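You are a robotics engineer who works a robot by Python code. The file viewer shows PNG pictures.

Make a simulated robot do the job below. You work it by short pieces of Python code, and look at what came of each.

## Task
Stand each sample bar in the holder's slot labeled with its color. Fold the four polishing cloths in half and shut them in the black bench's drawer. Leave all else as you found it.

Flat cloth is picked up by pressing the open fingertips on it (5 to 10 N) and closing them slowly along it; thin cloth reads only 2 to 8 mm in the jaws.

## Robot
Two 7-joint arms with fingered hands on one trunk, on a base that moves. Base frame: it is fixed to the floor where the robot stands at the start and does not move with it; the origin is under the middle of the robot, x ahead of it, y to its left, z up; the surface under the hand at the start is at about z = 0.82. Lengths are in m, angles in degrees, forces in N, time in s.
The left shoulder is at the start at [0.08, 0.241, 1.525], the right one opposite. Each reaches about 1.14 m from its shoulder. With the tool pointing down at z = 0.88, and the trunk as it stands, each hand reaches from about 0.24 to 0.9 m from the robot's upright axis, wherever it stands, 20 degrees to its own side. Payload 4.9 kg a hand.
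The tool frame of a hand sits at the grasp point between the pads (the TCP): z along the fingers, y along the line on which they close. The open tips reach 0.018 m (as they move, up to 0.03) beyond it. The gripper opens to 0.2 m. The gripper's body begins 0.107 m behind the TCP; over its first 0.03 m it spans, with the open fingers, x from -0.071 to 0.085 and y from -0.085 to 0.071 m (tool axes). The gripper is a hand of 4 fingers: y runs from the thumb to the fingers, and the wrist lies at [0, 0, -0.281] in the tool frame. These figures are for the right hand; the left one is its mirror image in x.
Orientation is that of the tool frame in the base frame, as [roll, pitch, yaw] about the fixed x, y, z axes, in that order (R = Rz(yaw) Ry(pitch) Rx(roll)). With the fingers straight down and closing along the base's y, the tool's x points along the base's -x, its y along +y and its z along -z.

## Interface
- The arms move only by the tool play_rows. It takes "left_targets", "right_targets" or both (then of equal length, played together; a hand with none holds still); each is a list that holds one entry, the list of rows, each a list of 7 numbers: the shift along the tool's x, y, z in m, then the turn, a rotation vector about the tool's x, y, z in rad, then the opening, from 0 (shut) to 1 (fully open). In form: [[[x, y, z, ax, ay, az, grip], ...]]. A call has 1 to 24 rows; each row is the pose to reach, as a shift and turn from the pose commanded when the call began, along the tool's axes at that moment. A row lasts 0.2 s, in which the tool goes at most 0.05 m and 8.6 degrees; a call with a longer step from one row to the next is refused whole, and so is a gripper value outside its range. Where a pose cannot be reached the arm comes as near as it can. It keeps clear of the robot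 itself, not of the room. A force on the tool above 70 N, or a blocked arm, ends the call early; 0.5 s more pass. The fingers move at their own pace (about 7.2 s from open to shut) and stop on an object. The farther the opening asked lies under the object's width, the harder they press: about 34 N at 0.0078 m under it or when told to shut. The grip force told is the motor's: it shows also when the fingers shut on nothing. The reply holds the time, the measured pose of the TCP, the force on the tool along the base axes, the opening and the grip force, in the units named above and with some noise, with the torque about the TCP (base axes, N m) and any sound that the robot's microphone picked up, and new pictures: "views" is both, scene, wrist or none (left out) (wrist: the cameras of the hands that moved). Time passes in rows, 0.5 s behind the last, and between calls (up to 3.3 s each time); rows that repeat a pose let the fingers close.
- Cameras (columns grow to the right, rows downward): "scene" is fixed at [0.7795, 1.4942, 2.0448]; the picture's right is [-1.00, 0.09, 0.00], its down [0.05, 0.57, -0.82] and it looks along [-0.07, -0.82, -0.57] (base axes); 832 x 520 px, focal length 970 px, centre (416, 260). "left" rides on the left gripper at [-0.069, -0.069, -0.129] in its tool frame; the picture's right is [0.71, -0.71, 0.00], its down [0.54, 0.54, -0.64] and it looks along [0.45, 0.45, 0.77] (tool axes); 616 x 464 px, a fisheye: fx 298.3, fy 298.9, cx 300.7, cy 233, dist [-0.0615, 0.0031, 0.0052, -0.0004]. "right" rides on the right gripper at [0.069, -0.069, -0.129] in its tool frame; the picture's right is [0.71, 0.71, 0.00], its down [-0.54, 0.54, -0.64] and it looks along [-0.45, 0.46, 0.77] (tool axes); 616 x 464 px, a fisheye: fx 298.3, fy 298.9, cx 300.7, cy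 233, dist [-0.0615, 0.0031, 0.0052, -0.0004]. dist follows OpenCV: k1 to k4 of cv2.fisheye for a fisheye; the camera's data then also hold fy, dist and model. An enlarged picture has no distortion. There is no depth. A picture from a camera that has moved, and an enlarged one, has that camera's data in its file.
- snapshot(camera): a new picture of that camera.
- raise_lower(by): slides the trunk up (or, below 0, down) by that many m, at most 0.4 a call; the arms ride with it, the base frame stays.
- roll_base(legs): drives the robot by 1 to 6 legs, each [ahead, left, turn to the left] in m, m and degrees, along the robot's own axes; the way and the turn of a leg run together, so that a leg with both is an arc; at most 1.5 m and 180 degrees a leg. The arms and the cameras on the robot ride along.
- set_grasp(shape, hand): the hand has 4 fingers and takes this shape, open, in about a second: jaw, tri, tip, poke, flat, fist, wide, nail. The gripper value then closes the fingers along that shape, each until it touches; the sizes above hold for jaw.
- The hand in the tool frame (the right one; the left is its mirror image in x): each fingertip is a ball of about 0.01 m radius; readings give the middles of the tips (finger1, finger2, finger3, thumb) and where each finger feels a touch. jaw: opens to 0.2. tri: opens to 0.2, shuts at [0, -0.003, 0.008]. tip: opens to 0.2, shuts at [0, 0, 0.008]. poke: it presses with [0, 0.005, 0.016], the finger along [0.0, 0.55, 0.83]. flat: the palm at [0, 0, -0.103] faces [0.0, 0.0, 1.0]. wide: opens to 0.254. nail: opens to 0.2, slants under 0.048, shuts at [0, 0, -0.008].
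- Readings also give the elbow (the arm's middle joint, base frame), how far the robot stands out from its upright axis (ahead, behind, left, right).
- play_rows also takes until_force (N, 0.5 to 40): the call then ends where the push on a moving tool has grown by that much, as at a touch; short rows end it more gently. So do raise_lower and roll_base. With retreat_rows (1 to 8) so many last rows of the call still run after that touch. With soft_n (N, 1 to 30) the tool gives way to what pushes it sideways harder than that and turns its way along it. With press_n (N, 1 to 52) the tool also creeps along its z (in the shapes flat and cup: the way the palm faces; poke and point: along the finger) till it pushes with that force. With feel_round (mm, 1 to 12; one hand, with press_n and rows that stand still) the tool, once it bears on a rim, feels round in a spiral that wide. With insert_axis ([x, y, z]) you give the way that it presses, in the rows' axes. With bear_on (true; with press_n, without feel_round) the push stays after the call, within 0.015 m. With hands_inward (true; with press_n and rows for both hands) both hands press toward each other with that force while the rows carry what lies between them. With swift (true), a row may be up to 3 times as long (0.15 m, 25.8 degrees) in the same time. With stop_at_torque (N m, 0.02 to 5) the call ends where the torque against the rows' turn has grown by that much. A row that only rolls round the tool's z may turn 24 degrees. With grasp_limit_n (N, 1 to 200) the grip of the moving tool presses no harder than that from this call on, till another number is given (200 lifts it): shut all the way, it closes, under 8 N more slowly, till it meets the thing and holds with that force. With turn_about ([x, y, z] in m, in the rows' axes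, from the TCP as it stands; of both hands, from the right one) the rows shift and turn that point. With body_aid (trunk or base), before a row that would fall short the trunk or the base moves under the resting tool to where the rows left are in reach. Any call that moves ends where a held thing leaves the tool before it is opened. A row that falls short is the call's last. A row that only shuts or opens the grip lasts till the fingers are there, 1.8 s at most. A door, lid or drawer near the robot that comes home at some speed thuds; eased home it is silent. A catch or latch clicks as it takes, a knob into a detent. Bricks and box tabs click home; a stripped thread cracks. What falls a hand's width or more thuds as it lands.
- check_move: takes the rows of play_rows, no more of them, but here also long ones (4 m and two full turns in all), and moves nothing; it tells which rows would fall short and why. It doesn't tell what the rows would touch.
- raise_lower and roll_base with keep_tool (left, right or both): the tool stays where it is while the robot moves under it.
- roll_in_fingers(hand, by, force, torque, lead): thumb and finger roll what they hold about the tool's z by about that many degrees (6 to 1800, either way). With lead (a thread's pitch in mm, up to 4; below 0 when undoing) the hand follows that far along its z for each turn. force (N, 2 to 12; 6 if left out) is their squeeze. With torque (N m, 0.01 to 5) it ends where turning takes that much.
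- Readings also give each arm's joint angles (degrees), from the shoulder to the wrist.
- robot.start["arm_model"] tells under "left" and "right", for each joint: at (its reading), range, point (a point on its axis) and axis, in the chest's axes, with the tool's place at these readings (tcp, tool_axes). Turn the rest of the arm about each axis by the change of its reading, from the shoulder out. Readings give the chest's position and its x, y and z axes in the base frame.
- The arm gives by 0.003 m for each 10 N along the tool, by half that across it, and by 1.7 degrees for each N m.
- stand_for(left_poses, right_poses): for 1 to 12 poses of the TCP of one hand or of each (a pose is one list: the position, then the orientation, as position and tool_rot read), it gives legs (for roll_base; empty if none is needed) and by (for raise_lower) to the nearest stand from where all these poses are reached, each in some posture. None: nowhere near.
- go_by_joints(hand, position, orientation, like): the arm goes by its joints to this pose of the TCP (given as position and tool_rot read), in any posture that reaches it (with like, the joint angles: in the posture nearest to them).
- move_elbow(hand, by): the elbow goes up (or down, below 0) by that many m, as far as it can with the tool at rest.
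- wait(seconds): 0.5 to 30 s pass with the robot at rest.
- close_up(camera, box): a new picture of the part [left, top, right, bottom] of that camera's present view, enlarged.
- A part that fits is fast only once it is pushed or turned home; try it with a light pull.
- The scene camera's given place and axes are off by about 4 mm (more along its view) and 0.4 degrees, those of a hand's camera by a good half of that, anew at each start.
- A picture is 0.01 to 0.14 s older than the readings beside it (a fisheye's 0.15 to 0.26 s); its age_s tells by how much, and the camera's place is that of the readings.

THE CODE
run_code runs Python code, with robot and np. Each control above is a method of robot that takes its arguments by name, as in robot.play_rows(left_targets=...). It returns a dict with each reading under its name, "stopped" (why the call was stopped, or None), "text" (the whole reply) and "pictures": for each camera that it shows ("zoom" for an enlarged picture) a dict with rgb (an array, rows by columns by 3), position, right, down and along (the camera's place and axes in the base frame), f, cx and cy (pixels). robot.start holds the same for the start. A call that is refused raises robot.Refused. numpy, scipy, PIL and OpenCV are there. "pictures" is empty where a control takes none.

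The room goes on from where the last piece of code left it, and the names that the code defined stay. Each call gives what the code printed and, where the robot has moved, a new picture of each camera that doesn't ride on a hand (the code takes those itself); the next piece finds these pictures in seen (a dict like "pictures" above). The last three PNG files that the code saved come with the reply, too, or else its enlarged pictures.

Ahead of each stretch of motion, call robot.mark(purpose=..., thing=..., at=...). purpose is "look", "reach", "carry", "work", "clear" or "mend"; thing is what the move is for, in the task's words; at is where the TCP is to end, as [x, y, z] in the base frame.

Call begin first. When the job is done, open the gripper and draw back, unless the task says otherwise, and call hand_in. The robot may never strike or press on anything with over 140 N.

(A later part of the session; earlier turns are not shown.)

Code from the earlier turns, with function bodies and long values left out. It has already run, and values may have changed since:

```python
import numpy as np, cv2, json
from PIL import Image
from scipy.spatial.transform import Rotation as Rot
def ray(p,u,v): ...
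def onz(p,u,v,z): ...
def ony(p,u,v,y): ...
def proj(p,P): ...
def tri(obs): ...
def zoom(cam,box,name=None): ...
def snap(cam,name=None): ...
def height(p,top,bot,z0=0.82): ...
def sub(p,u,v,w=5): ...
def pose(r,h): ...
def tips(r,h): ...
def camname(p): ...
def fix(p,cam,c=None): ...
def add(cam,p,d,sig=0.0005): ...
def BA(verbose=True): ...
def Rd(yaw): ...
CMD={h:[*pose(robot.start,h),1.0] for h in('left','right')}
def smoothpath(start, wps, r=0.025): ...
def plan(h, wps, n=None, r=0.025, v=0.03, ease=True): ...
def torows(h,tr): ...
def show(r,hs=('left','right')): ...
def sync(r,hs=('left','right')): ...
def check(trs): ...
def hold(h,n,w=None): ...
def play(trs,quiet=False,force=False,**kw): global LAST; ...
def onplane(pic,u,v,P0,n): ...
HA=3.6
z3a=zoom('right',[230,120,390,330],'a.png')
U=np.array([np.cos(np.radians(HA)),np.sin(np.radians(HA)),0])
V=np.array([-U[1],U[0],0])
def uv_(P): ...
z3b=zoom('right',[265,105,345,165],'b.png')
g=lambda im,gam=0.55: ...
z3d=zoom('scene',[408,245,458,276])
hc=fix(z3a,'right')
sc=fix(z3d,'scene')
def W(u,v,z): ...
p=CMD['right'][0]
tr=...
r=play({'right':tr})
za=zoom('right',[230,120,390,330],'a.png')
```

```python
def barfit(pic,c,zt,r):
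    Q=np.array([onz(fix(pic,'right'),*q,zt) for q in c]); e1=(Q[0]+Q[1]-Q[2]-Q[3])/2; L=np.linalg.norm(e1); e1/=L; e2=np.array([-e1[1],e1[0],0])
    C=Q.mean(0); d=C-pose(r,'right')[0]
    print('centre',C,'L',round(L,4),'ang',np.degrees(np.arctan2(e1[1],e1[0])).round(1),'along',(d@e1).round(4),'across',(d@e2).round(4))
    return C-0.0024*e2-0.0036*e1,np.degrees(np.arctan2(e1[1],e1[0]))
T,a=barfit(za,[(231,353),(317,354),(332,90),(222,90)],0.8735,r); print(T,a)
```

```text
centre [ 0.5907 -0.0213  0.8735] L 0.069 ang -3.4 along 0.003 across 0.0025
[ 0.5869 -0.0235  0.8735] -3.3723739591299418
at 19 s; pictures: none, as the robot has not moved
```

```python
tr=plan('right',[([T[0],T[1],0.875],Rd(135+a),None)],n=4)
r=play({'right':tr},quiet=True)
r=play({'right':hold('right',2,0.0)},grasp_limit_n=12)
za=zoom('right',[230,120,390,330],'a.png'); rg=r
assert 0.030<r['right_width']<0.040
SU=0.5707; SV={n:-0.2557-0.052*i for i,n in enumerate(['green','yellow','pink','blue','brown','orange'])}
robot.mark(purpose='carry',thing='yellow sample bar',at=list(W(SU,SV['yellow'],0.8815)))
p=CMD['right'][0]
tr=plan('right',[([p[0],p[1],0.952],None,None),(W(SU,SV['yellow'],0.952),Rd(138.6),None),(W(SU,SV['yellow'],0.904),None,None)],n=19,r=0.018)
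r=play({'right':tr})
zb_=zoom('right',[265,105,345,165]);Image.fromarray(g(zb_['rgb'])).save('b.png')
zc=zoom('scene',[395,215,475,270],'c.png')
print(uv_(pose(r,'right')[0]))
```

```text
t 21.6 stopped: None
right [0.5866, -0.0243, 0.8752] [-179.7, -0.2, 132.1] F [-0.4, -0.3, 0.6] w 0.0314 gf 11.6 elb [0.182, -0.108, 1.108] q [-63.8, 18.2, 51.8, 91.3, -14.6, -102.6, -31.8]
left_mean force: [0.18, -1.0, 0.53] | right_mean force: [-0.12, -0.5, 0.73] | right_touch: [[0.0215, -0.0018, 0.0077], [-0.0025, 0.0181, 0.0075], [-0.0194, 0.0033, 0.0054], [0.0054, -0.0178, 0.0078]] | right joints allow a turn about the tool's z of: [10.0, -150.0] | base [0.0002, 0.0005, 0.1] chest [0.0046, 0.0007, 1.5248] out [0.66, 0.3, 0.47, 0.34]
t 25.9 stopped: None
right [0.5892, -0.2726, 0.9044] [-179.8, -0.3, 138.6] F [0.6, 0.6, 0.6] w 0.0307 gf 12.1 elb [0.193, -0.183, 1.095] q [-42.5, 12.7, 53.6, 101.2, -10.8, -108.6, -62.5]
right_touch: [[0.021, -0.0031, 0.0076], [-0.0028, 0.0198, 0.0067], [-0.0191, 0.0042, 0.0074], [0.0048, -0.0178, 0.008]] | right joints allow a turn about the tool's z of: [100.0, -110.0] | base [0.0002, 0.0005, 0.1] chest [0.0047, -0.0005, 1.5255] out [0.66, 0.3, 0.47, 0.35]
[ 0.5709 -0.3091  0.9044]
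at 26 s; pictures: scene, a.png, b.png, c.png
```

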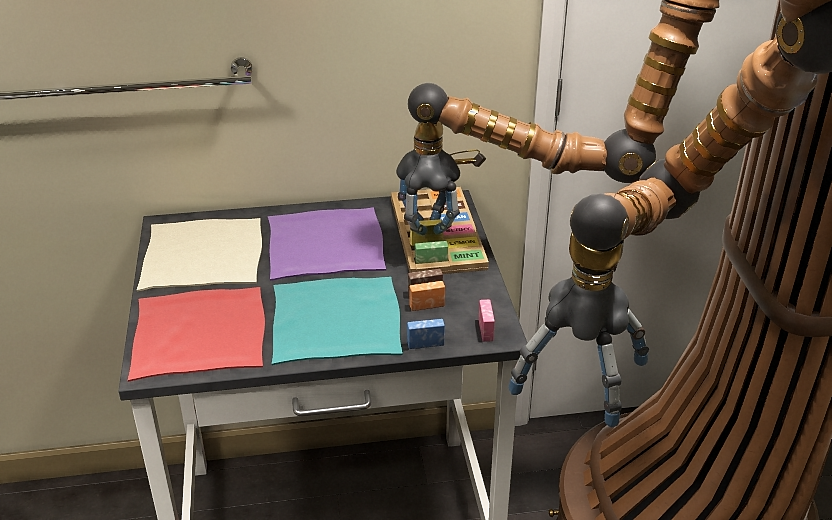

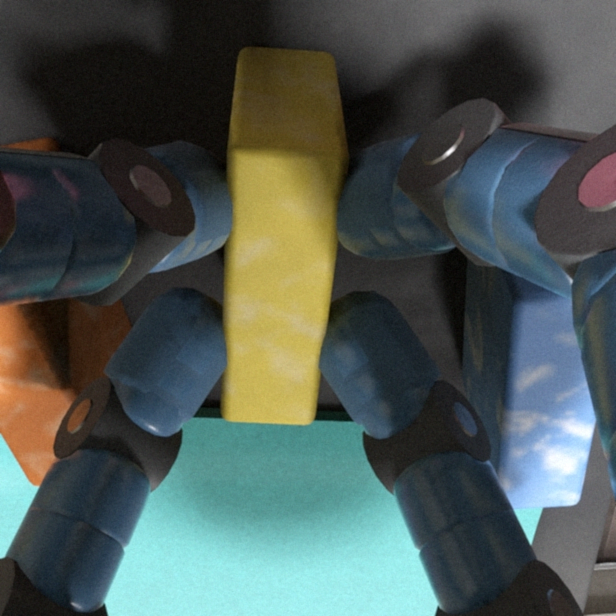

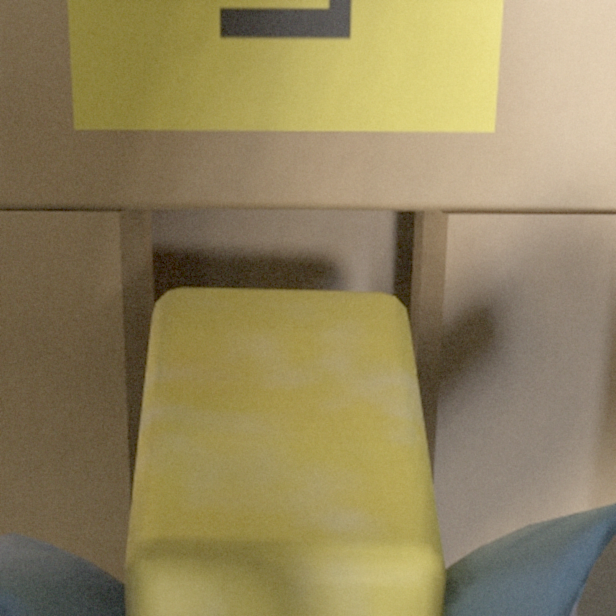

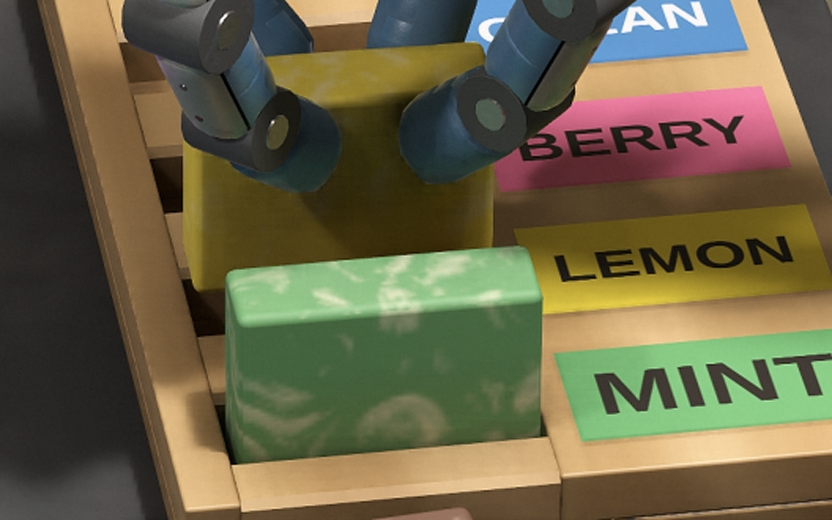

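```python
hc=fix(zb_,'right')
print('slot',[uv_(onz(hc,*q,0.8447)) for q in [(119,210),(446,212)]])
print('bar',[uv_(onz(hc,*q,0.8538)) for q in [(153,288),(408,295)]])
print('bar top',[uv_(onz(hc,*q,0.9029)) for q in [(127,560),(443,562)]])
za=zoom('right',[230,120,390,330],'a.png')
barfit(za,[(224,421),(316,424),(346,152),(227,149)],0.9029,r)
sc=fix(zc,'scene');print('scene bar left',uv_(onz(sc,194,291,0.8531)))
```

```text
slot [array([ 0.5375, -0.3196,  0.8447]), array([ 0.5376, -0.2909,  0.8447])]
bar [array([ 0.541 , -0.3163,  0.8538]), array([ 0.5416, -0.2945,  0.8538])]
bar top [array([ 0.5417, -0.316 ,  0.9029]), array([ 0.5418, -0.2946,  0.9029])]
centre [ 0.5947 -0.2694  0.9029] L 0.0697 ang 1.0 along 0.0056 across 0.0031
scene bar left [ 0.6086 -0.2961  0.8531]
at 26 s; pictures: a.png
```

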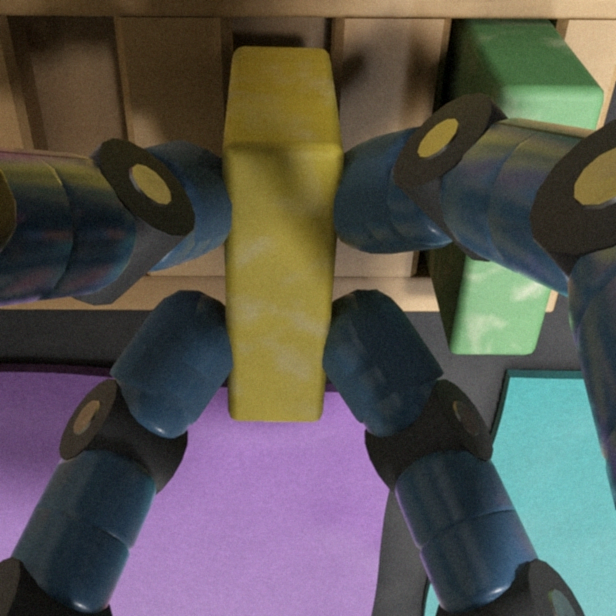

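```python
_,a=barfit(za,[(229,421),(323,421),(341,146),(224,146)],0.9029,r)
sync(r,['right']); pu=uv_(CMD['right'][0])
yaw=138.6+(HA-a); print(yaw)
def insert(u,v,Rm,z0,zf):
    zs=[z0-0.002,z0-0.005,z0-0.008]+list(np.linspace(z0-0.012,zf+0.003,3))+[zf,zf-0.002,zf-0.004]
    return play({'right':[(W(u,v,z),Rm,CMD['right'][2]) for z in zs]},until_force=5)
r=insert(pu[0]-0.0007,pu[1]+0.0006,Rd(yaw),0.904,0.8815)
print(uv_(pose(r,'right')[0]))
zc=zoom('scene',[395,215,475,270],'c.png')
```

```text
centre [ 0.594  -0.2691  0.9029] L 0.07 ang 2.8 along 0.005 across 0.0033
139.42357767421848
t 27.5 stopped: stopped in row 6 (right hand): the force on the tool changed by as much as was asked; the commanded pose now lies on the row's line, as far along as the tool got
right [0.5895, -0.2724, 0.8947] [179.8, 0.2, 139.6] F [0.4, 0.2, 3.1] w 0.0306 gf 12.0 elb [0.187, -0.187, 1.093] q [-42.6, 11.8, 53.3, 100.6, -9.8, -107.0, -62.7]
right_touch: [[0.0216, -0.0041, 0.0077], [-0.0034, 0.0204, 0.0076], [-0.0192, 0.0036, 0.0068], [0.005, -0.0177, 0.0083]] | right joints allow a turn about the tool's z of: [120.0, -110.0] | stopped in row 6 (right hand): the force on the tool changed by as much as was asked; the commanded pose now lies on the row's line, as far along as the tool got | base [0.0003, 0.0005, 0.1] chest [0.0046, -0.0003, 1.5254] out [0.66, 0.3, 0.47, 0.35]
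[ 0.5712 -0.3089  0.8947]
at 28 s; pictures: scene, c.png
```

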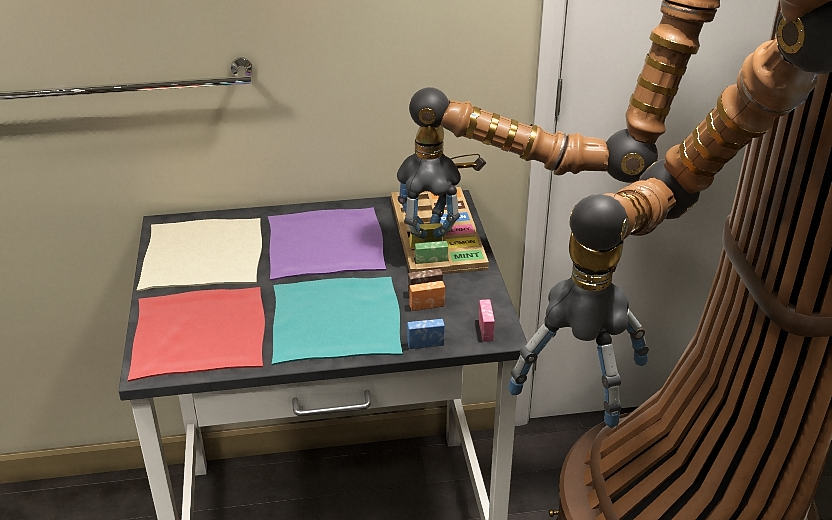

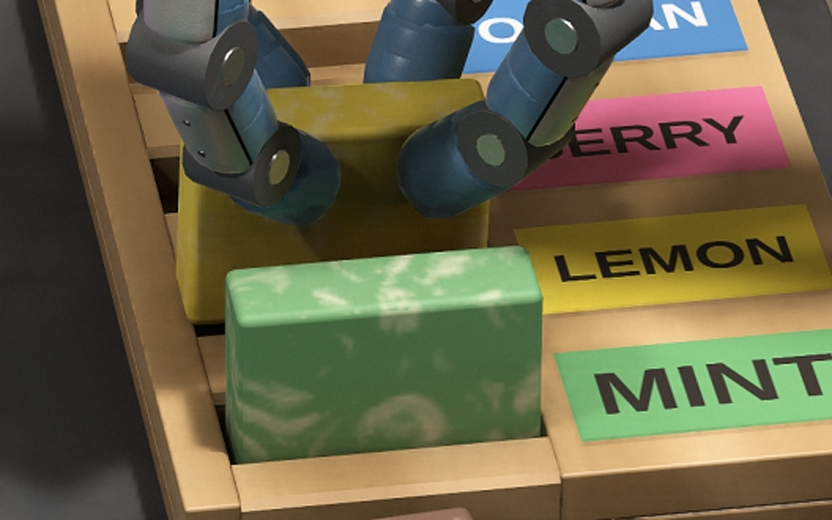

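```python
zb_=zoom('right',[265,105,345,165]);Image.fromarray(g(zb_['rgb'])).save('b.png')
za=zoom('right',[230,120,390,330],'a.png')
zd_=zoom('scene',[402,228,452,259]);Image.fromarray(g(zd_['rgb'],0.7)).save('c.png')
```

```text
at 28 s; pictures: b.png, a.png, c.png
```

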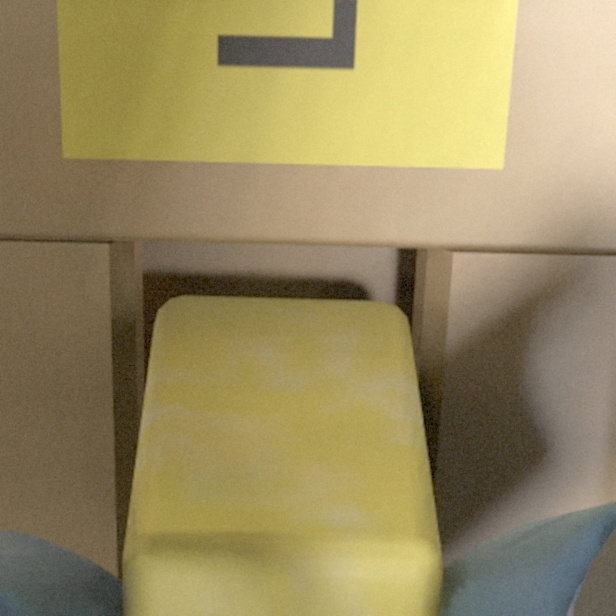

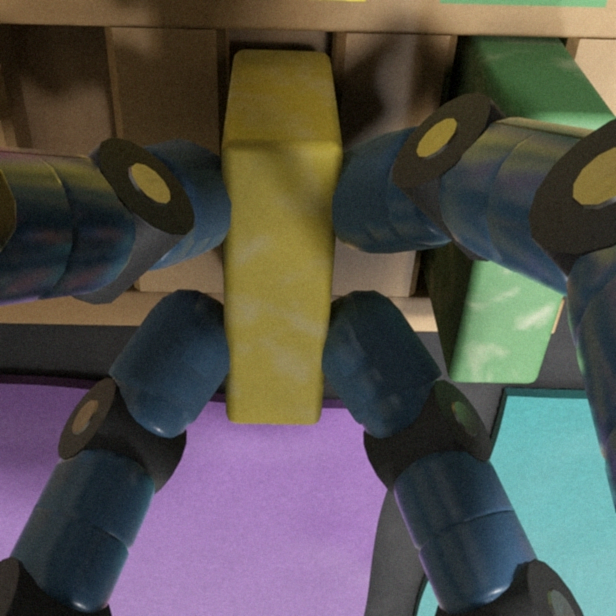

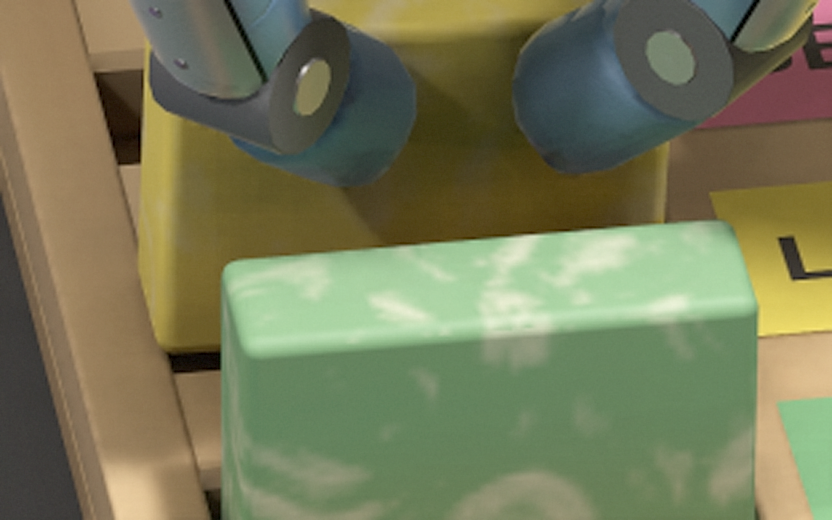

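```python
hc=fix(zb_,'right')
print('slot',[uv_(onz(hc,*q,0.8447)) for q in [(109,241),(453,251)]])
print('bar',[uv_(onz(hc,*q,0.8455)) for q in [(155,295),(408,303)]])
robot.mark(purpose='mend',thing='yellow sample bar',at=list(W(0.5686,-0.3087,0.8815)))
Rm=Rd(139.2)
tr=[(W(0.5702,-0.3088,0.8965),Rm,0),(W(0.5686,-0.3087,0.897),Rm,0),(W(0.5686,-0.3087,0.896),Rm,0)]+[(W(0.5686,-0.3087,z),Rm,0) for z in (0.894,0.891,0.887,0.884,0.8815,0.8795,0.8775)]
r=play({'right':tr},until_force=5)
print(uv_(pose(r,'right')[0]))
zc=zoom('scene',[395,215,475,270],'c.png')
```

```text
slot [array([ 0.5378, -0.3204,  0.8447]), array([ 0.538 , -0.2915,  0.8447])]
bar [array([ 0.5419, -0.3165,  0.8455]), array([ 0.5422, -0.295 ,  0.8455])]
t 30.1 stopped: stopped in row 10 (right hand): the force on the tool changed by as much as was asked; the commanded pose now lies on the row's line, as far along as the tool got
right [0.5869, -0.2719, 0.8822] [-179.8, -0.3, 139.1] F [-1.7, -0.5, -0.8] w 0.0311 gf 11.9 elb [0.185, -0.19, 1.092] q [-42.5, 11.3, 53.1, 99.1, -9.4, -105.9, -61.7]
right_touch: [[0.0211, -0.0025, 0.0077], [-0.0041, 0.0202, 0.0068], [-0.0185, 0.0037, 0.0069], [0.0044, -0.0181, 0.0085]] | right joints allow a turn about the tool's z of: [130.0, -110.0] | stopped in row 10 (right hand): the force on the tool changed by as much as was asked; the commanded pose now lies on the row's line, as far along as the tool got | base [0.0002, 0.0005, 0.1] chest [0.0046, -0.0004, 1.5254] out [0.66, 0.3, 0.47, 0.35]
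[ 0.5687 -0.3082  0.8822]
at 30 s; pictures: scene, c.png
```

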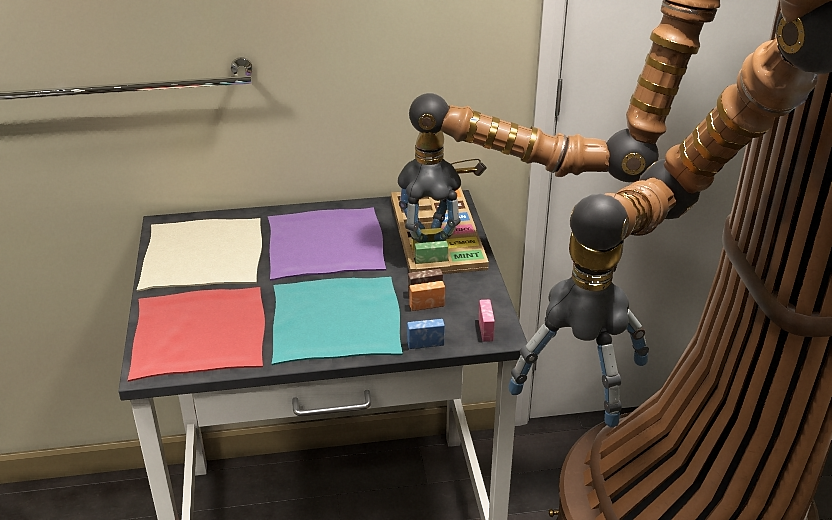

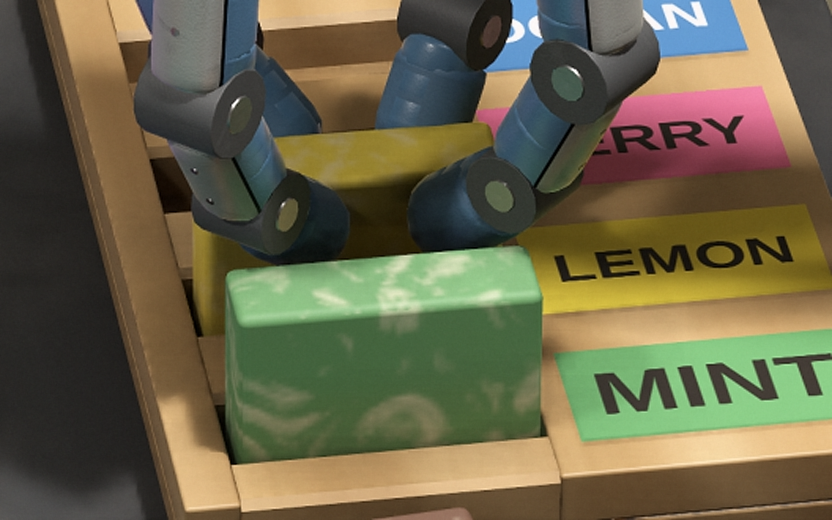

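```python
robot.mark(purpose='clear',thing='yellow sample bar',at=[0.587,-0.272,0.92])
r=play({'right':hold('right',1,0.044)},quiet=True)
robot.mark(purpose='reach',thing='brown sample bar',at=[0.6095,-0.1255,0.873])
p=CMD['right'][0]
tr=plan('right',[([p[0],p[1],0.925],None,None),([0.602,-0.18,0.925],Rd(168),0.06)],n=9,r=0.018)
r=play({'right':tr},quiet=True)
r=robot.set_grasp(shape='tri',hand='right'); CMD['right'][2]=1.0
show(r,['right']); print(r['right_fingertips'])
snap('right','r.png')
zc=zoom('scene',[350,130,530,310],'c.png')
```

```text
t 34.3 stopped: None
right [0.6009, -0.18, 0.9248] [179.8, 0.1, 167.8] F [-3.0, -1.5, -1.4] w 0.1879 gf 0.0 elb [0.197, -0.17, 1.098] q [-43.2, 13.5, 43.0, 101.3, -9.6, -110.7, -80.3]
 | base [0.0002, 0.0005, 0.1] chest [0.0047, -0.0001, 1.5255] out [0.72, 0.3, 0.47, 0.35]
[[0.1083, 0.0002, 0.0075], [-0.0003, 0.1085, 0.0092], [-0.108, -0.0002, 0.0082], [0.0001, -0.1086, 0.0086]]
at 34 s; pictures: scene, r.png, c.png
```

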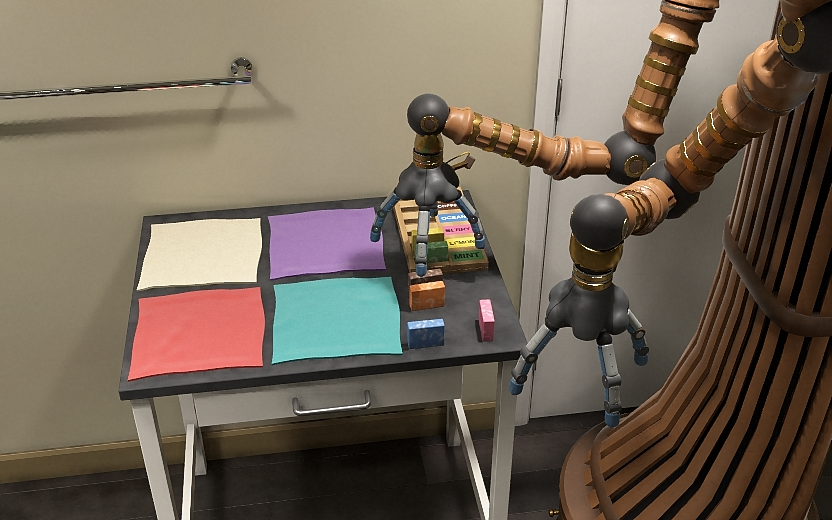

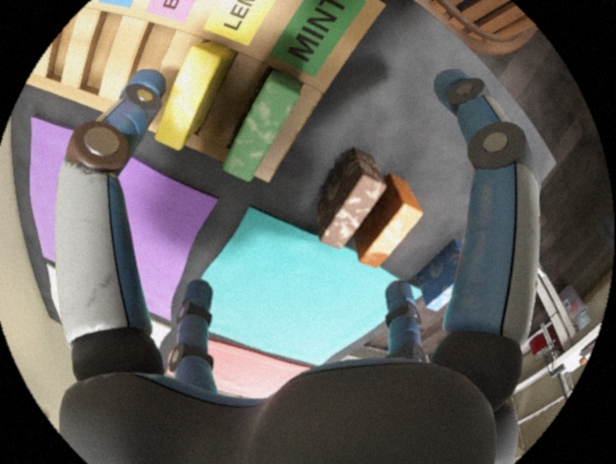

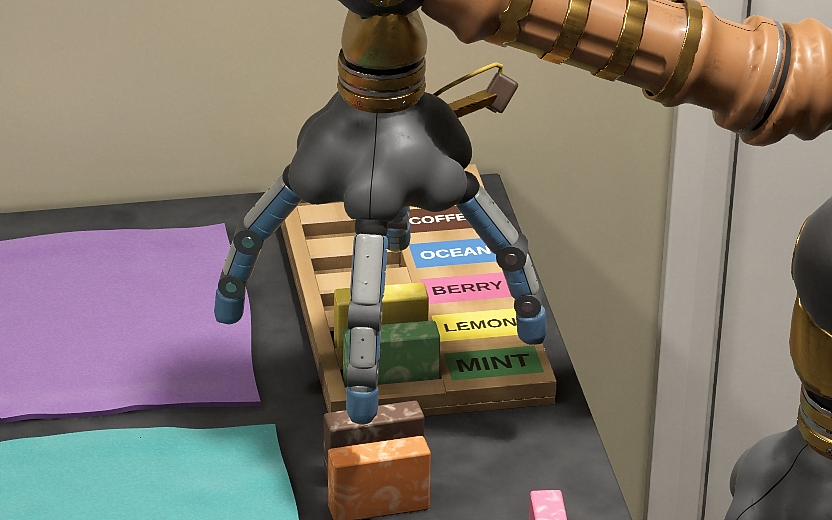

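```python
sync(r,['right'])
tr=plan('right',[([0.609,-0.1258,0.915],Rd(188),0.088),([0.609,-0.1258,0.902],None,None)],n=18,r=0.01)
tr=[(p,R,0.44) for p,R,_ in tr]
r=play({'right':tr}); print(r['right_fingertips'])
za=zoom('right',[200,100,420,330],'a.png')
zc=zoom('scene',[370,200,510,320],'c.png')
```

```text
t 38.5 stopped: None
right [0.6092, -0.1262, 0.9017] [-179.9, 0.0, -171.9] F [-1.0, 0.2, 0.4] w 0.0877 gf 0.1 elb [0.2, -0.158, 1.101] q [-44.7, 14.6, 39.1, 96.0, -9.7, -107.1, -94.5]
right joints allow a turn about the tool's z of: [130.0, -80.0] | base [0.0002, 0.0005, 0.1] chest [0.0048, 0.0002, 1.5258] out [0.71, 0.3, 0.47, 0.35]
[[0.0532, 0.0, 0.0083], [-0.0004, 0.0537, 0.008], [-0.0529, 0.0002, 0.0081], [0.0002, -0.054, 0.0073]]
at 38 s; pictures: scene, a.png, c.png
```

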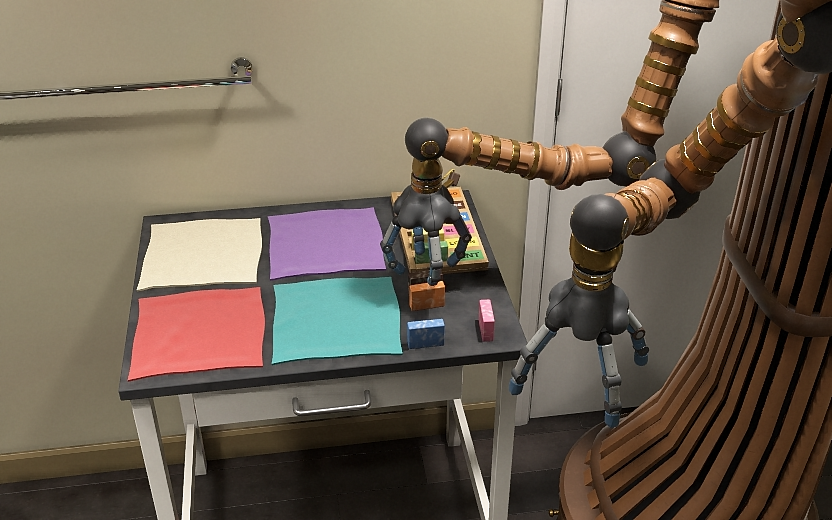

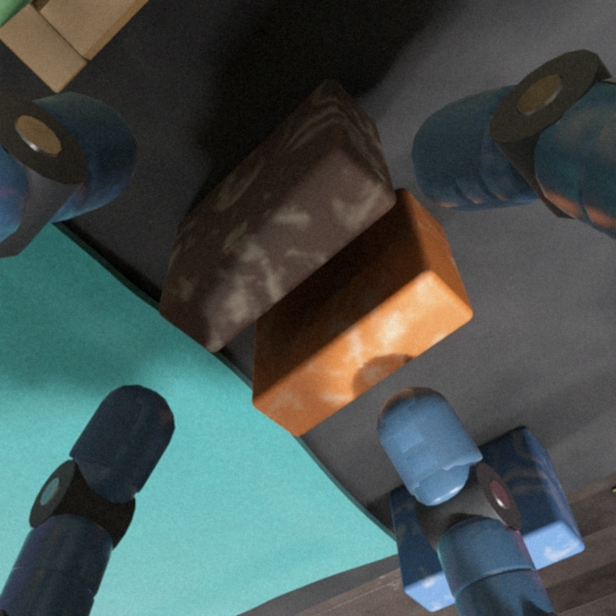

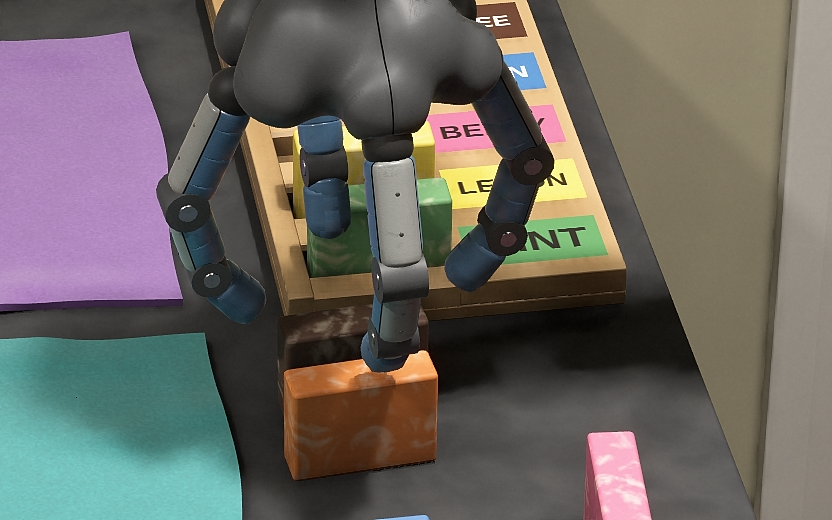

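```python
p,R=pose(r,'right')
for uv in [(211,280),(186,213),(507,239),(532,166)]:
    X=onplane(fix(zc,'scene'),*uv,p+R[:,1]*0.011,R[:,1]); print(R.T@(X-p))
for c in ([(252,403),(298,438),(474,316),(430,270)],[(160,312),(213,353),(398,199),(343,148)]):
    barfit(za,c,0.8735,r)
print([onz(fix(za,'right'),*q,0.8735) for q in [(404,591),(432,612),(586,547)]])
Q=np.array([onz(fix(zc,'scene'),*q,0.8735) for q in [(284,371),(427,350),(438,375),(293,398)]]);print(Q.mean(0),Q)
def Rtilt(yaw,t): return Rd(yaw)@Rot.from_rotvec([np.radians(t),0,0]).as_matrix()
Rm=Rtilt(187.6,24); print(Rm[:,2], Rm@np.array([0,-0.043,0.008]))
```

```text
[-0.0705  0.011  -0.0114]
[-0.0817  0.011  -0.0508]
[ 0.0718  0.011  -0.0119]
[ 0.0827  0.011  -0.0515]
centre [ 0.6098 -0.0809  0.8735] L 0.0687 ang 8.5 along 0.0073 across 0.0448
centre [ 0.6091 -0.1239  0.8735] L 0.0683 ang 8.2 along 0.0002 across 0.0023
[array([0.6602, 0.0335, 0.8735]), array([0.6587, 0.0545, 0.8735]), array([0.5895, 0.0486, 0.8735])]
[ 0.61   -0.08    0.8735] [[ 0.6453 -0.0851  0.8735]
 [ 0.5772 -0.0955  0.8735]
 [ 0.5743 -0.0755  0.8735]
 [ 0.643  -0.0638  0.8735]]
[ 0.0538 -0.4032 -0.9135] [ 0.0056 -0.0422  0.0102]
at 38 s; pictures: none, as the robot has not moved
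```

```python
Rm=Rtilt(188.3,24); pin=np.array([0.6098,-0.083,0.8678]); T=pin-0.008*Rm[:,2]
robot.mark(purpose='reach',thing='orange sample bar',at=list(T))
tr=plan('right',[([T[0],T[1],0.908],Rm,0.082),(T,None,None)],n=11,r=0.012)
r=play({'right':tr},until_force=6); print(r['right_fingertips'], tips(r,'right'))
za=zoom('right',[200,100,420,330],'a.png')
zc=zoom('scene',[380,240,490,340],'c.png')
```

```text
t 41.9 stopped: None
right [0.6083, -0.0793, 0.8748] [-155.7, 0.0, -171.3] F [-0.4, -2.1, -0.2] w 0.0821 gf 0.0 elb [0.204, -0.124, 1.11] q [-49.7, 17.5, 27.9, 83.2, -32.6, -103.1, -81.7]
right joints allow a turn about the tool's z of: [70.0, -90.0] | base [0.0002, 0.0005, 0.1] chest [0.0047, 0.0008, 1.5258] out [0.7, 0.3, 0.47, 0.35]
[[0.0511, -0.0001, 0.0077], [0.0003, 0.0496, 0.0085], [-0.0506, -0.0004, 0.0078], [0.0001, -0.05, 0.0079]] [[ 0.5583 -0.0903  0.8678]
 [ 0.6017 -0.0381  0.8466]
 [ 0.6589 -0.0752  0.8679]
 [ 0.6156 -0.1276  0.8882]]
at 42 s; pictures: scene, a.png, c.png
```

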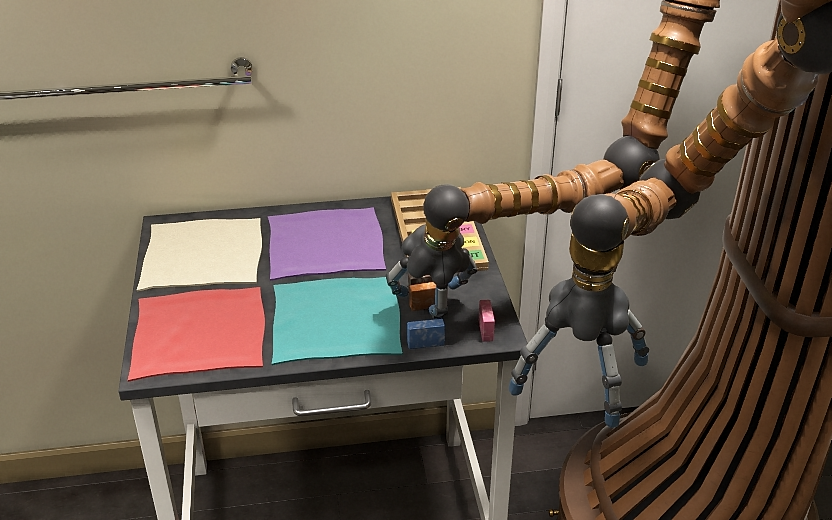

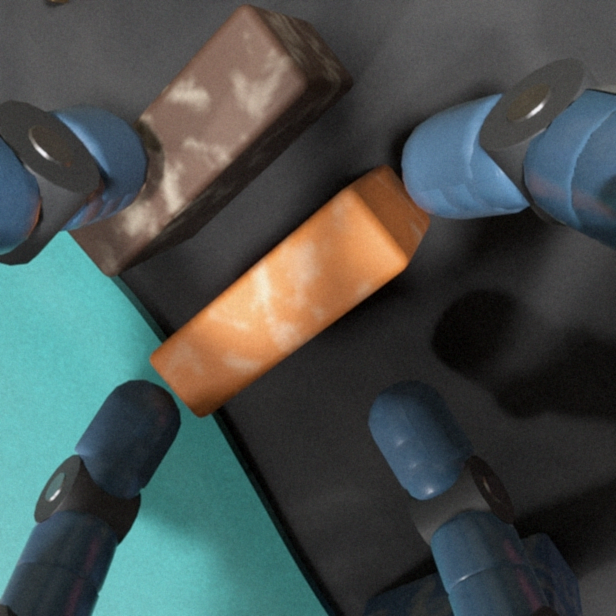

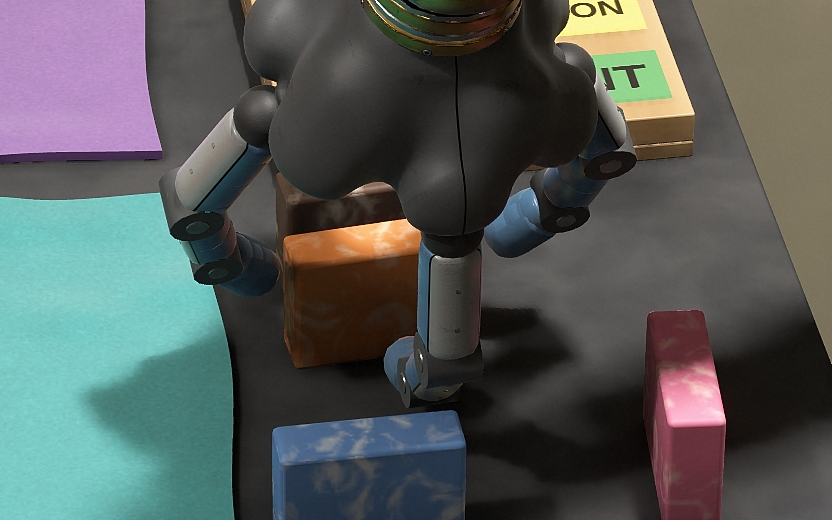

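```python
r=play({'right':hold('right',2,0.063)},grasp_limit_n=12); print(r['right_fingertips'], tips(r,'right'))
za=zoom('right',[200,100,420,330],'a.png')
```

```text
t 43.4 stopped: None
right [0.6085, -0.0793, 0.8754] [-155.8, 0.1, -171.3] F [-0.4, -2.0, 0.4] w 0.0625 gf 0.2 elb [0.204, -0.124, 1.11] q [-49.7, 17.5, 28.0, 83.4, -32.5, -103.1, -81.7]
left_mean force: [-0.46, -1.38, 0.89] | right_mean force: [-0.32, -1.99, -0.1] | right_touch: [[0.0359, -0.0009, 0.0082], -, [-0.0337, 0.0009, 0.0081], -] | right joints allow a turn about the tool's z of: [70.0, -90.0] | base [0.0002, 0.0005, 0.1] chest [0.0047, 0.0007, 1.5258] out [0.7, 0.3, 0.47, 0.35]
[[0.0446, -0.0002, 0.0083], [-0.0001, 0.0361, 0.006], [-0.0425, 0.0002, 0.0083], [0.0002, -0.0385, 0.0073]] [[ 0.565  -0.0896  0.8678]
 [ 0.604  -0.0492  0.8551]
 [ 0.651  -0.0761  0.8678]
 [ 0.6141 -0.117   0.8845]]
at 43 s; pictures: scene, a.png
```

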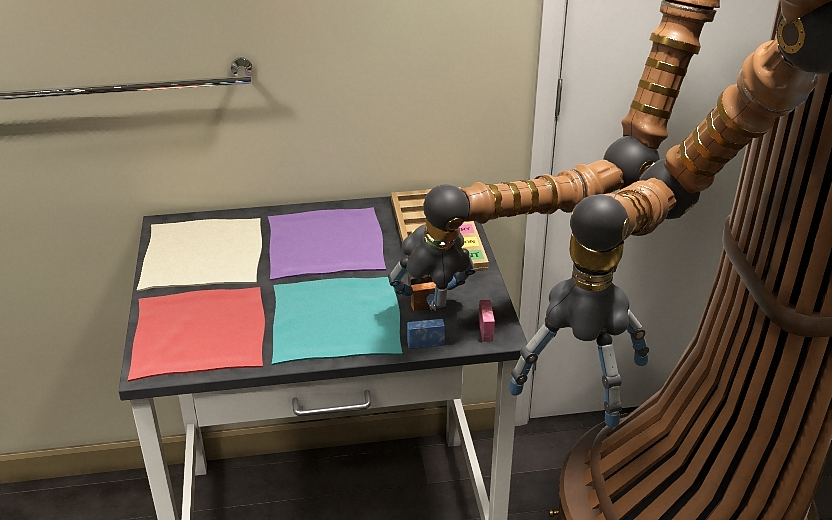

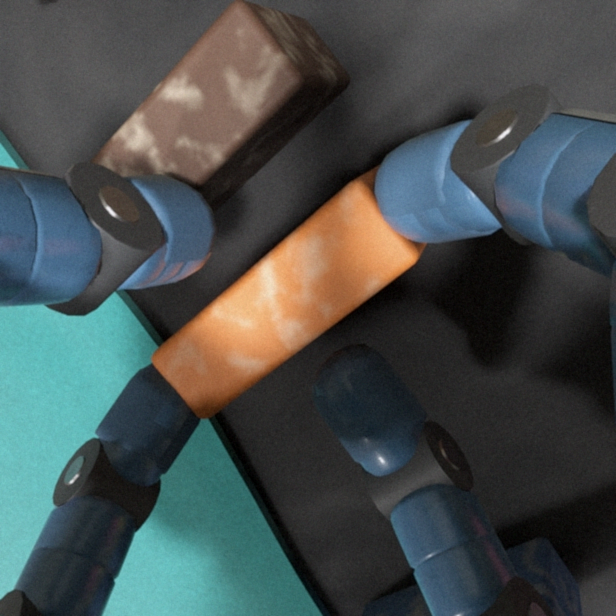

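```python
robot.mark(purpose='carry',thing='orange sample bar',at=list(W(0.571,SV['orange']+0.003,0.882)))
p=CMD['right'][0]
tr=[(p+np.array([0,0,z]),Rm,0.061/0.2) for z in (0.001,0.004,0.008,0.012)]
r=play({'right':tr}); print(r['right_fingertips'])
za=zoom('right',[200,100,420,330],'a.png')
zc=zoom('scene',[380,240,490,340],'c.png')
```

```text
t 44.7 stopped: None
right [0.6088, -0.0791, 0.8863] [-155.8, 0.1, -171.3] F [-1.1, -0.9, -3.5] w 0.0606 gf 0.1 elb [0.203, -0.12, 1.111] q [-51.4, 17.9, 30.1, 84.8, -33.5, -104.1, -83.0]
right_touch: [[0.0338, 0.0003, 0.0086], -, [-0.0365, 0.0002, 0.0088], -] | right joints allow a turn about the tool's z of: [60.0, -90.0] | base [0.0002, 0.0005, 0.1] chest [0.0048, 0.0007, 1.5252] out [0.7, 0.3, 0.47, 0.35]
[[0.042, -0.0003, 0.0098], [-0.0004, 0.0399, 0.0088], [-0.0429, 0.0003, 0.0091], [0.0001, -0.0399, 0.0081]]
at 45 s; pictures: scene, a.png, c.png
```

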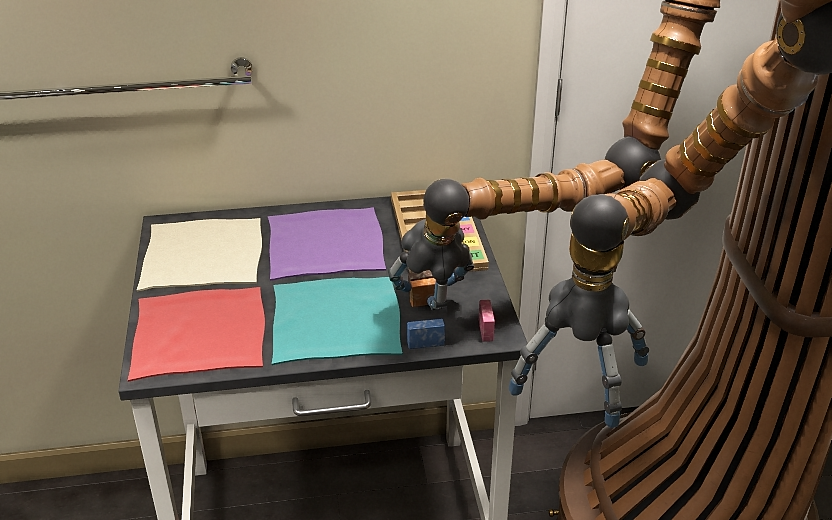

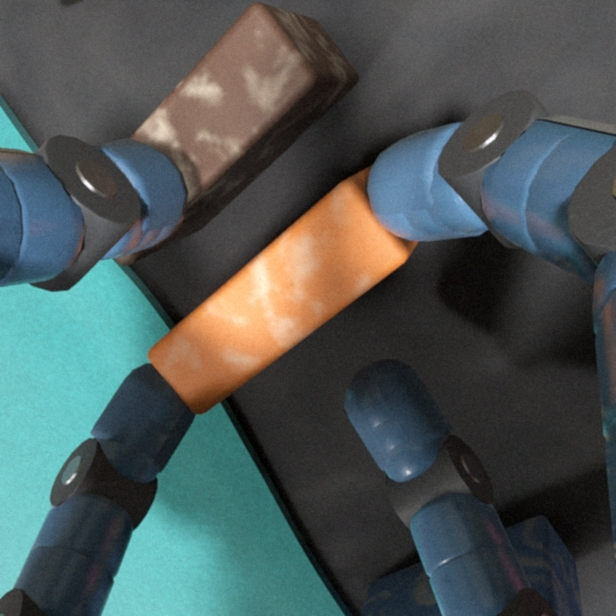

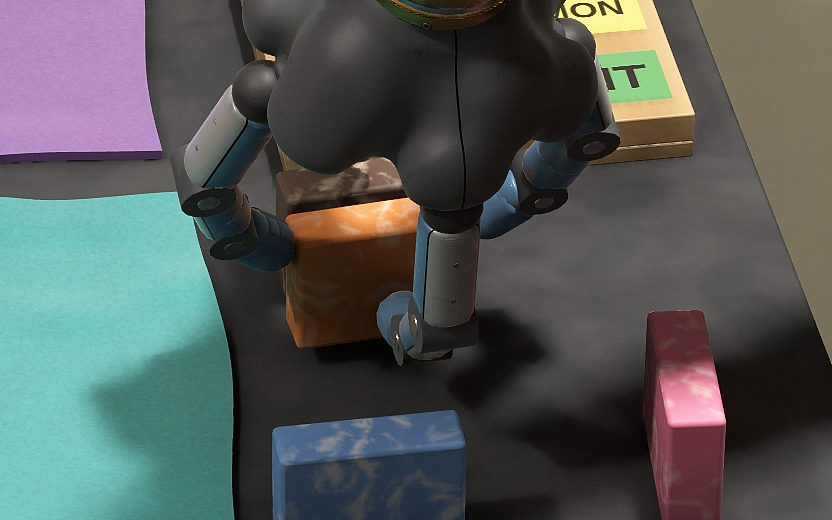

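```python
Rs=Rtilt(183.7,24); T=W(0.5715,SV['orange'],0.8975)-0.008*Rs[:,2]
p=CMD['right'][0]
tr=plan('right',[([p[0],p[1],0.955],None,None),([T[0],T[1],0.955],Rs,None),(T,None,None)],n=24,r=0.02)
r=play({'right':tr}); print(r['right_fingertips'], [uv_(t) for t in tips(r,'right')])
za=zoom('right',[200,100,420,330],'a.png')
zc=zoom('scene',[385,165,465,220],'c.png')
```

```text
t 50.0 stopped: None
right [0.6049, -0.4742, 0.9069] [-155.0, 0.2, -175.7] F [0.5, 4.0, 0.0] w 0.061 gf 0.1 elb [0.207, -0.217, 1.096] q [-23.2, 12.4, 42.4, 95.9, -31.0, -93.2, -118.5]
right_touch: [[0.035, 0.0003, 0.0083], -, [-0.0345, 0.0002, 0.008], [0.0001, -0.0876, -0.0437]] | right joints allow a turn about the tool's z of: [330.0, -50.0] | base [0.0002, 0.0005, 0.1] chest [0.0045, 0.0, 1.5261] out [0.69, 0.3, 0.47, 0.54]
[[0.0415, -0.0012, 0.0082], [-0.0004, 0.0399, 0.0088], [-0.041, 0.0, 0.0085], [0.0001, -0.0399, 0.0081]] [array([ 0.5325, -0.5163,  0.8998]), array([ 0.574 , -0.4788,  0.8821]), array([ 0.615 , -0.5143,  0.8993]), array([ 0.5743, -0.5508,  0.9164])]
at 50 s; pictures: scene, a.png, c.png
```

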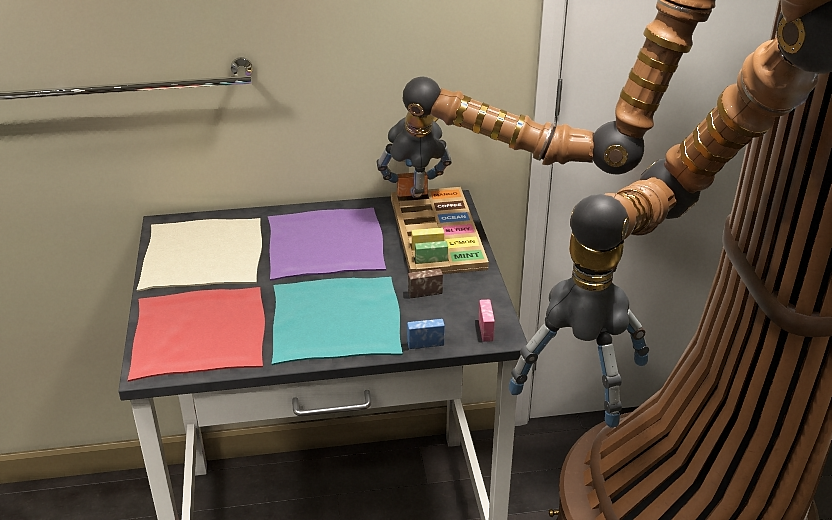

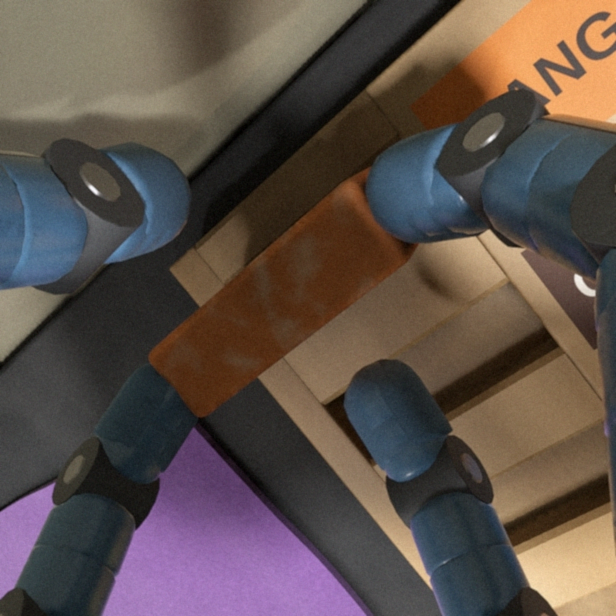

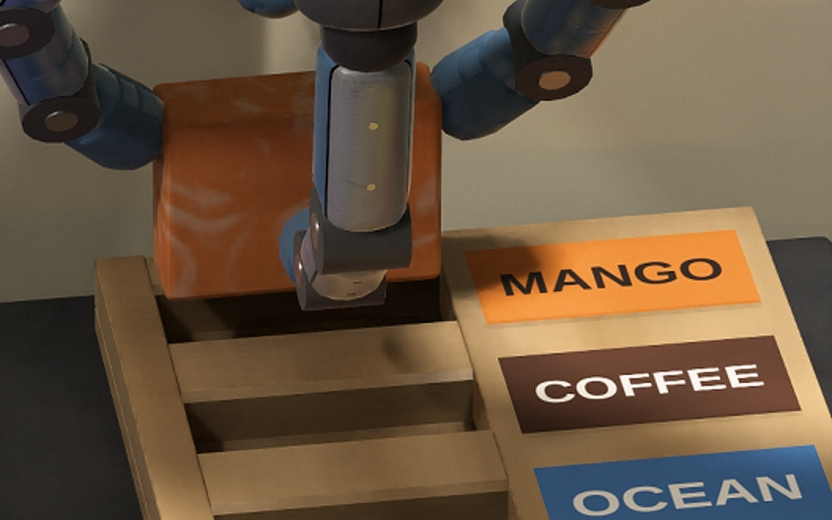

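```python
p,R=pose(r,'right'); print('wall pt',uv_(p+R@np.array([0,-0.0876,-0.0437])))
hc=fix(za,'right')
print('bar top',[uv_(onz(hc,*q,0.9055)) for q in [(148,357),(202,419),(414,255),(350,180)]])
print('slot',[uv_(onz(hc,*q,0.8447)) for q in [(283,357),(171,268),(325,405),(505,281),(368,90)]])
sc=fix(zc,'scene')
print('scene bar',[uv_(onz(sc,*q,0.8555)) for q in [(166,300),(442,277)]],'slot',[uv_(onz(sc,*q,0.8447)) for q in [(167,343),(458,320)]])
print('scene top',[uv_(onz(sc,*q,0.9055)) for q in [(152,87),(430,62)]])
zd_=zoom('scene',[392,178,442,209]);Image.fromarray(g(zd_['rgb'],0.6)).save('c.png')
```

```text
wall pt [ 0.5744 -0.5722  0.9835]
bar top [array([ 0.6065, -0.5211,  0.9055]), array([ 0.606 , -0.5003,  0.9055]), array([ 0.538 , -0.5016,  0.9055]), array([ 0.5389, -0.5221,  0.9055])]
slot [array([ 0.6075, -0.4943,  0.8447]), array([ 0.6189, -0.5408,  0.8447]), array([ 0.6067, -0.4728,  0.8447]), array([ 0.5361, -0.4736,  0.8447]), array([ 0.5341, -0.5403,  0.8447])]
scene bar [array([ 0.6082, -0.4997,  0.8555]), array([ 0.5388, -0.5001,  0.8555])] slot [array([ 0.6084, -0.497 ,  0.8447]), array([ 0.5352, -0.4967,  0.8447])]
scene top [array([ 0.6086, -0.5185,  0.9055]), array([ 0.5388, -0.5203,  0.9055])]
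at 50 s; pictures: c.png
```

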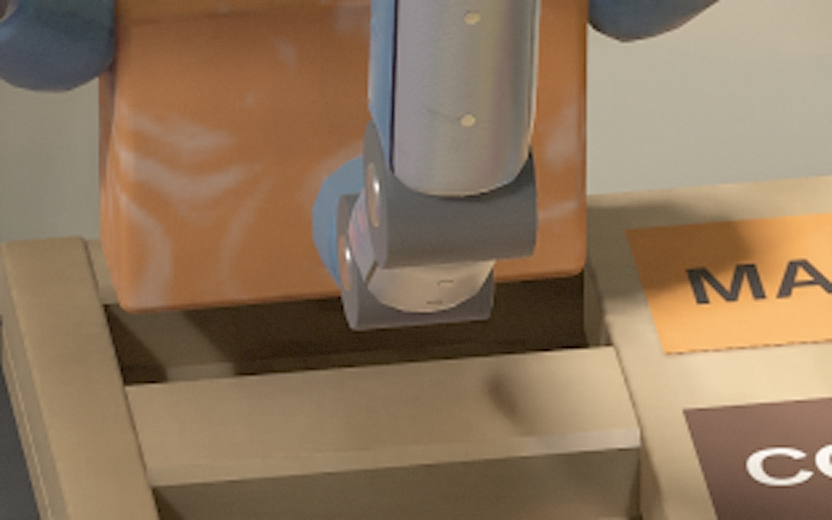

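```python
sync(r,['right'])
Rs=Rtilt(183.7,26.5); gq=0.059/0.2
def P_(z): return W(0.5722,-0.5138,z)-0.008*Rs[:,2]
tr=[(P_(z),Rs,gq) for z in (0.8975,0.895,0.892)]
r=play({'right':tr}); print([uv_(t) for t in tips(r,'right')])
tr=[(P_(z),Rs,gq) for z in (0.889,0.886,0.882,0.878,0.875,0.873,0.871)]
r=play({'right':tr},until_force=5); print([uv_(t) for t in tips(r,'right')])
za=zoom('right',[200,100,420,330],'a.png')
zc=zoom('scene',[385,165,465,220],'c.png')
```

```text
t 51.9 stopped: None
right [0.6027, -0.475, 0.898] [-154.3, 0.2, -176.5] F [-0.9, -2.2, -0.6] w 0.0592 gf 0.1 elb [0.203, -0.218, 1.095] q [-23.5, 11.9, 42.1, 95.0, -31.5, -92.3, -116.8]
right_touch: [[0.0354, 0.0, 0.0086], -, [-0.0341, 0.0, 0.0086], -] | right joints allow a turn about the tool's z of: [330.0, -60.0] | base [0.0002, 0.0005, 0.1] chest [0.0048, -0.001, 1.5261] out [0.69, 0.3, 0.47, 0.54]
[array([ 0.5304, -0.5161,  0.89  ]), array([ 0.572 , -0.4797,  0.8736]), array([ 0.6137, -0.5157,  0.8902]), array([ 0.5718, -0.5504,  0.9072])]
t 53.6 stopped: stopped in row 6 (right hand): the force on the tool changed by as much as was asked; the commanded pose now lies on the row's line, as far along as the tool got
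right [0.6026, -0.4739, 0.8834] [-154.3, 0.1, -176.5] F [-0.5, -1.3, 0.3] w 0.0599 gf 0.0 elb [0.201, -0.219, 1.094] q [-23.3, 11.5, 41.9, 93.3, -31.3, -90.8, -115.7]
right_touch: [[0.0345, 0.0002, 0.0091], -, [-0.0363, 0.0, 0.0084], -] | right joints allow a turn about the tool's z of: [320.0, -60.0] | stopped in row 6 (right hand): the force on the tool changed by as much as was asked; the commanded pose now lies on the row's line, as far along as the tool got | base [0.0002, 0.0005, 0.1] chest [0.0047, -0.001, 1.5261] out [0.69, 0.3, 0.47, 0.54]
[array([ 0.5304, -0.515 ,  0.8755]), array([ 0.572 , -0.4786,  0.859 ]), array([ 0.6137, -0.5146,  0.8755]), array([ 0.5718, -0.5493,  0.8926])]
at 54 s; pictures: scene, a.png, c.png
```

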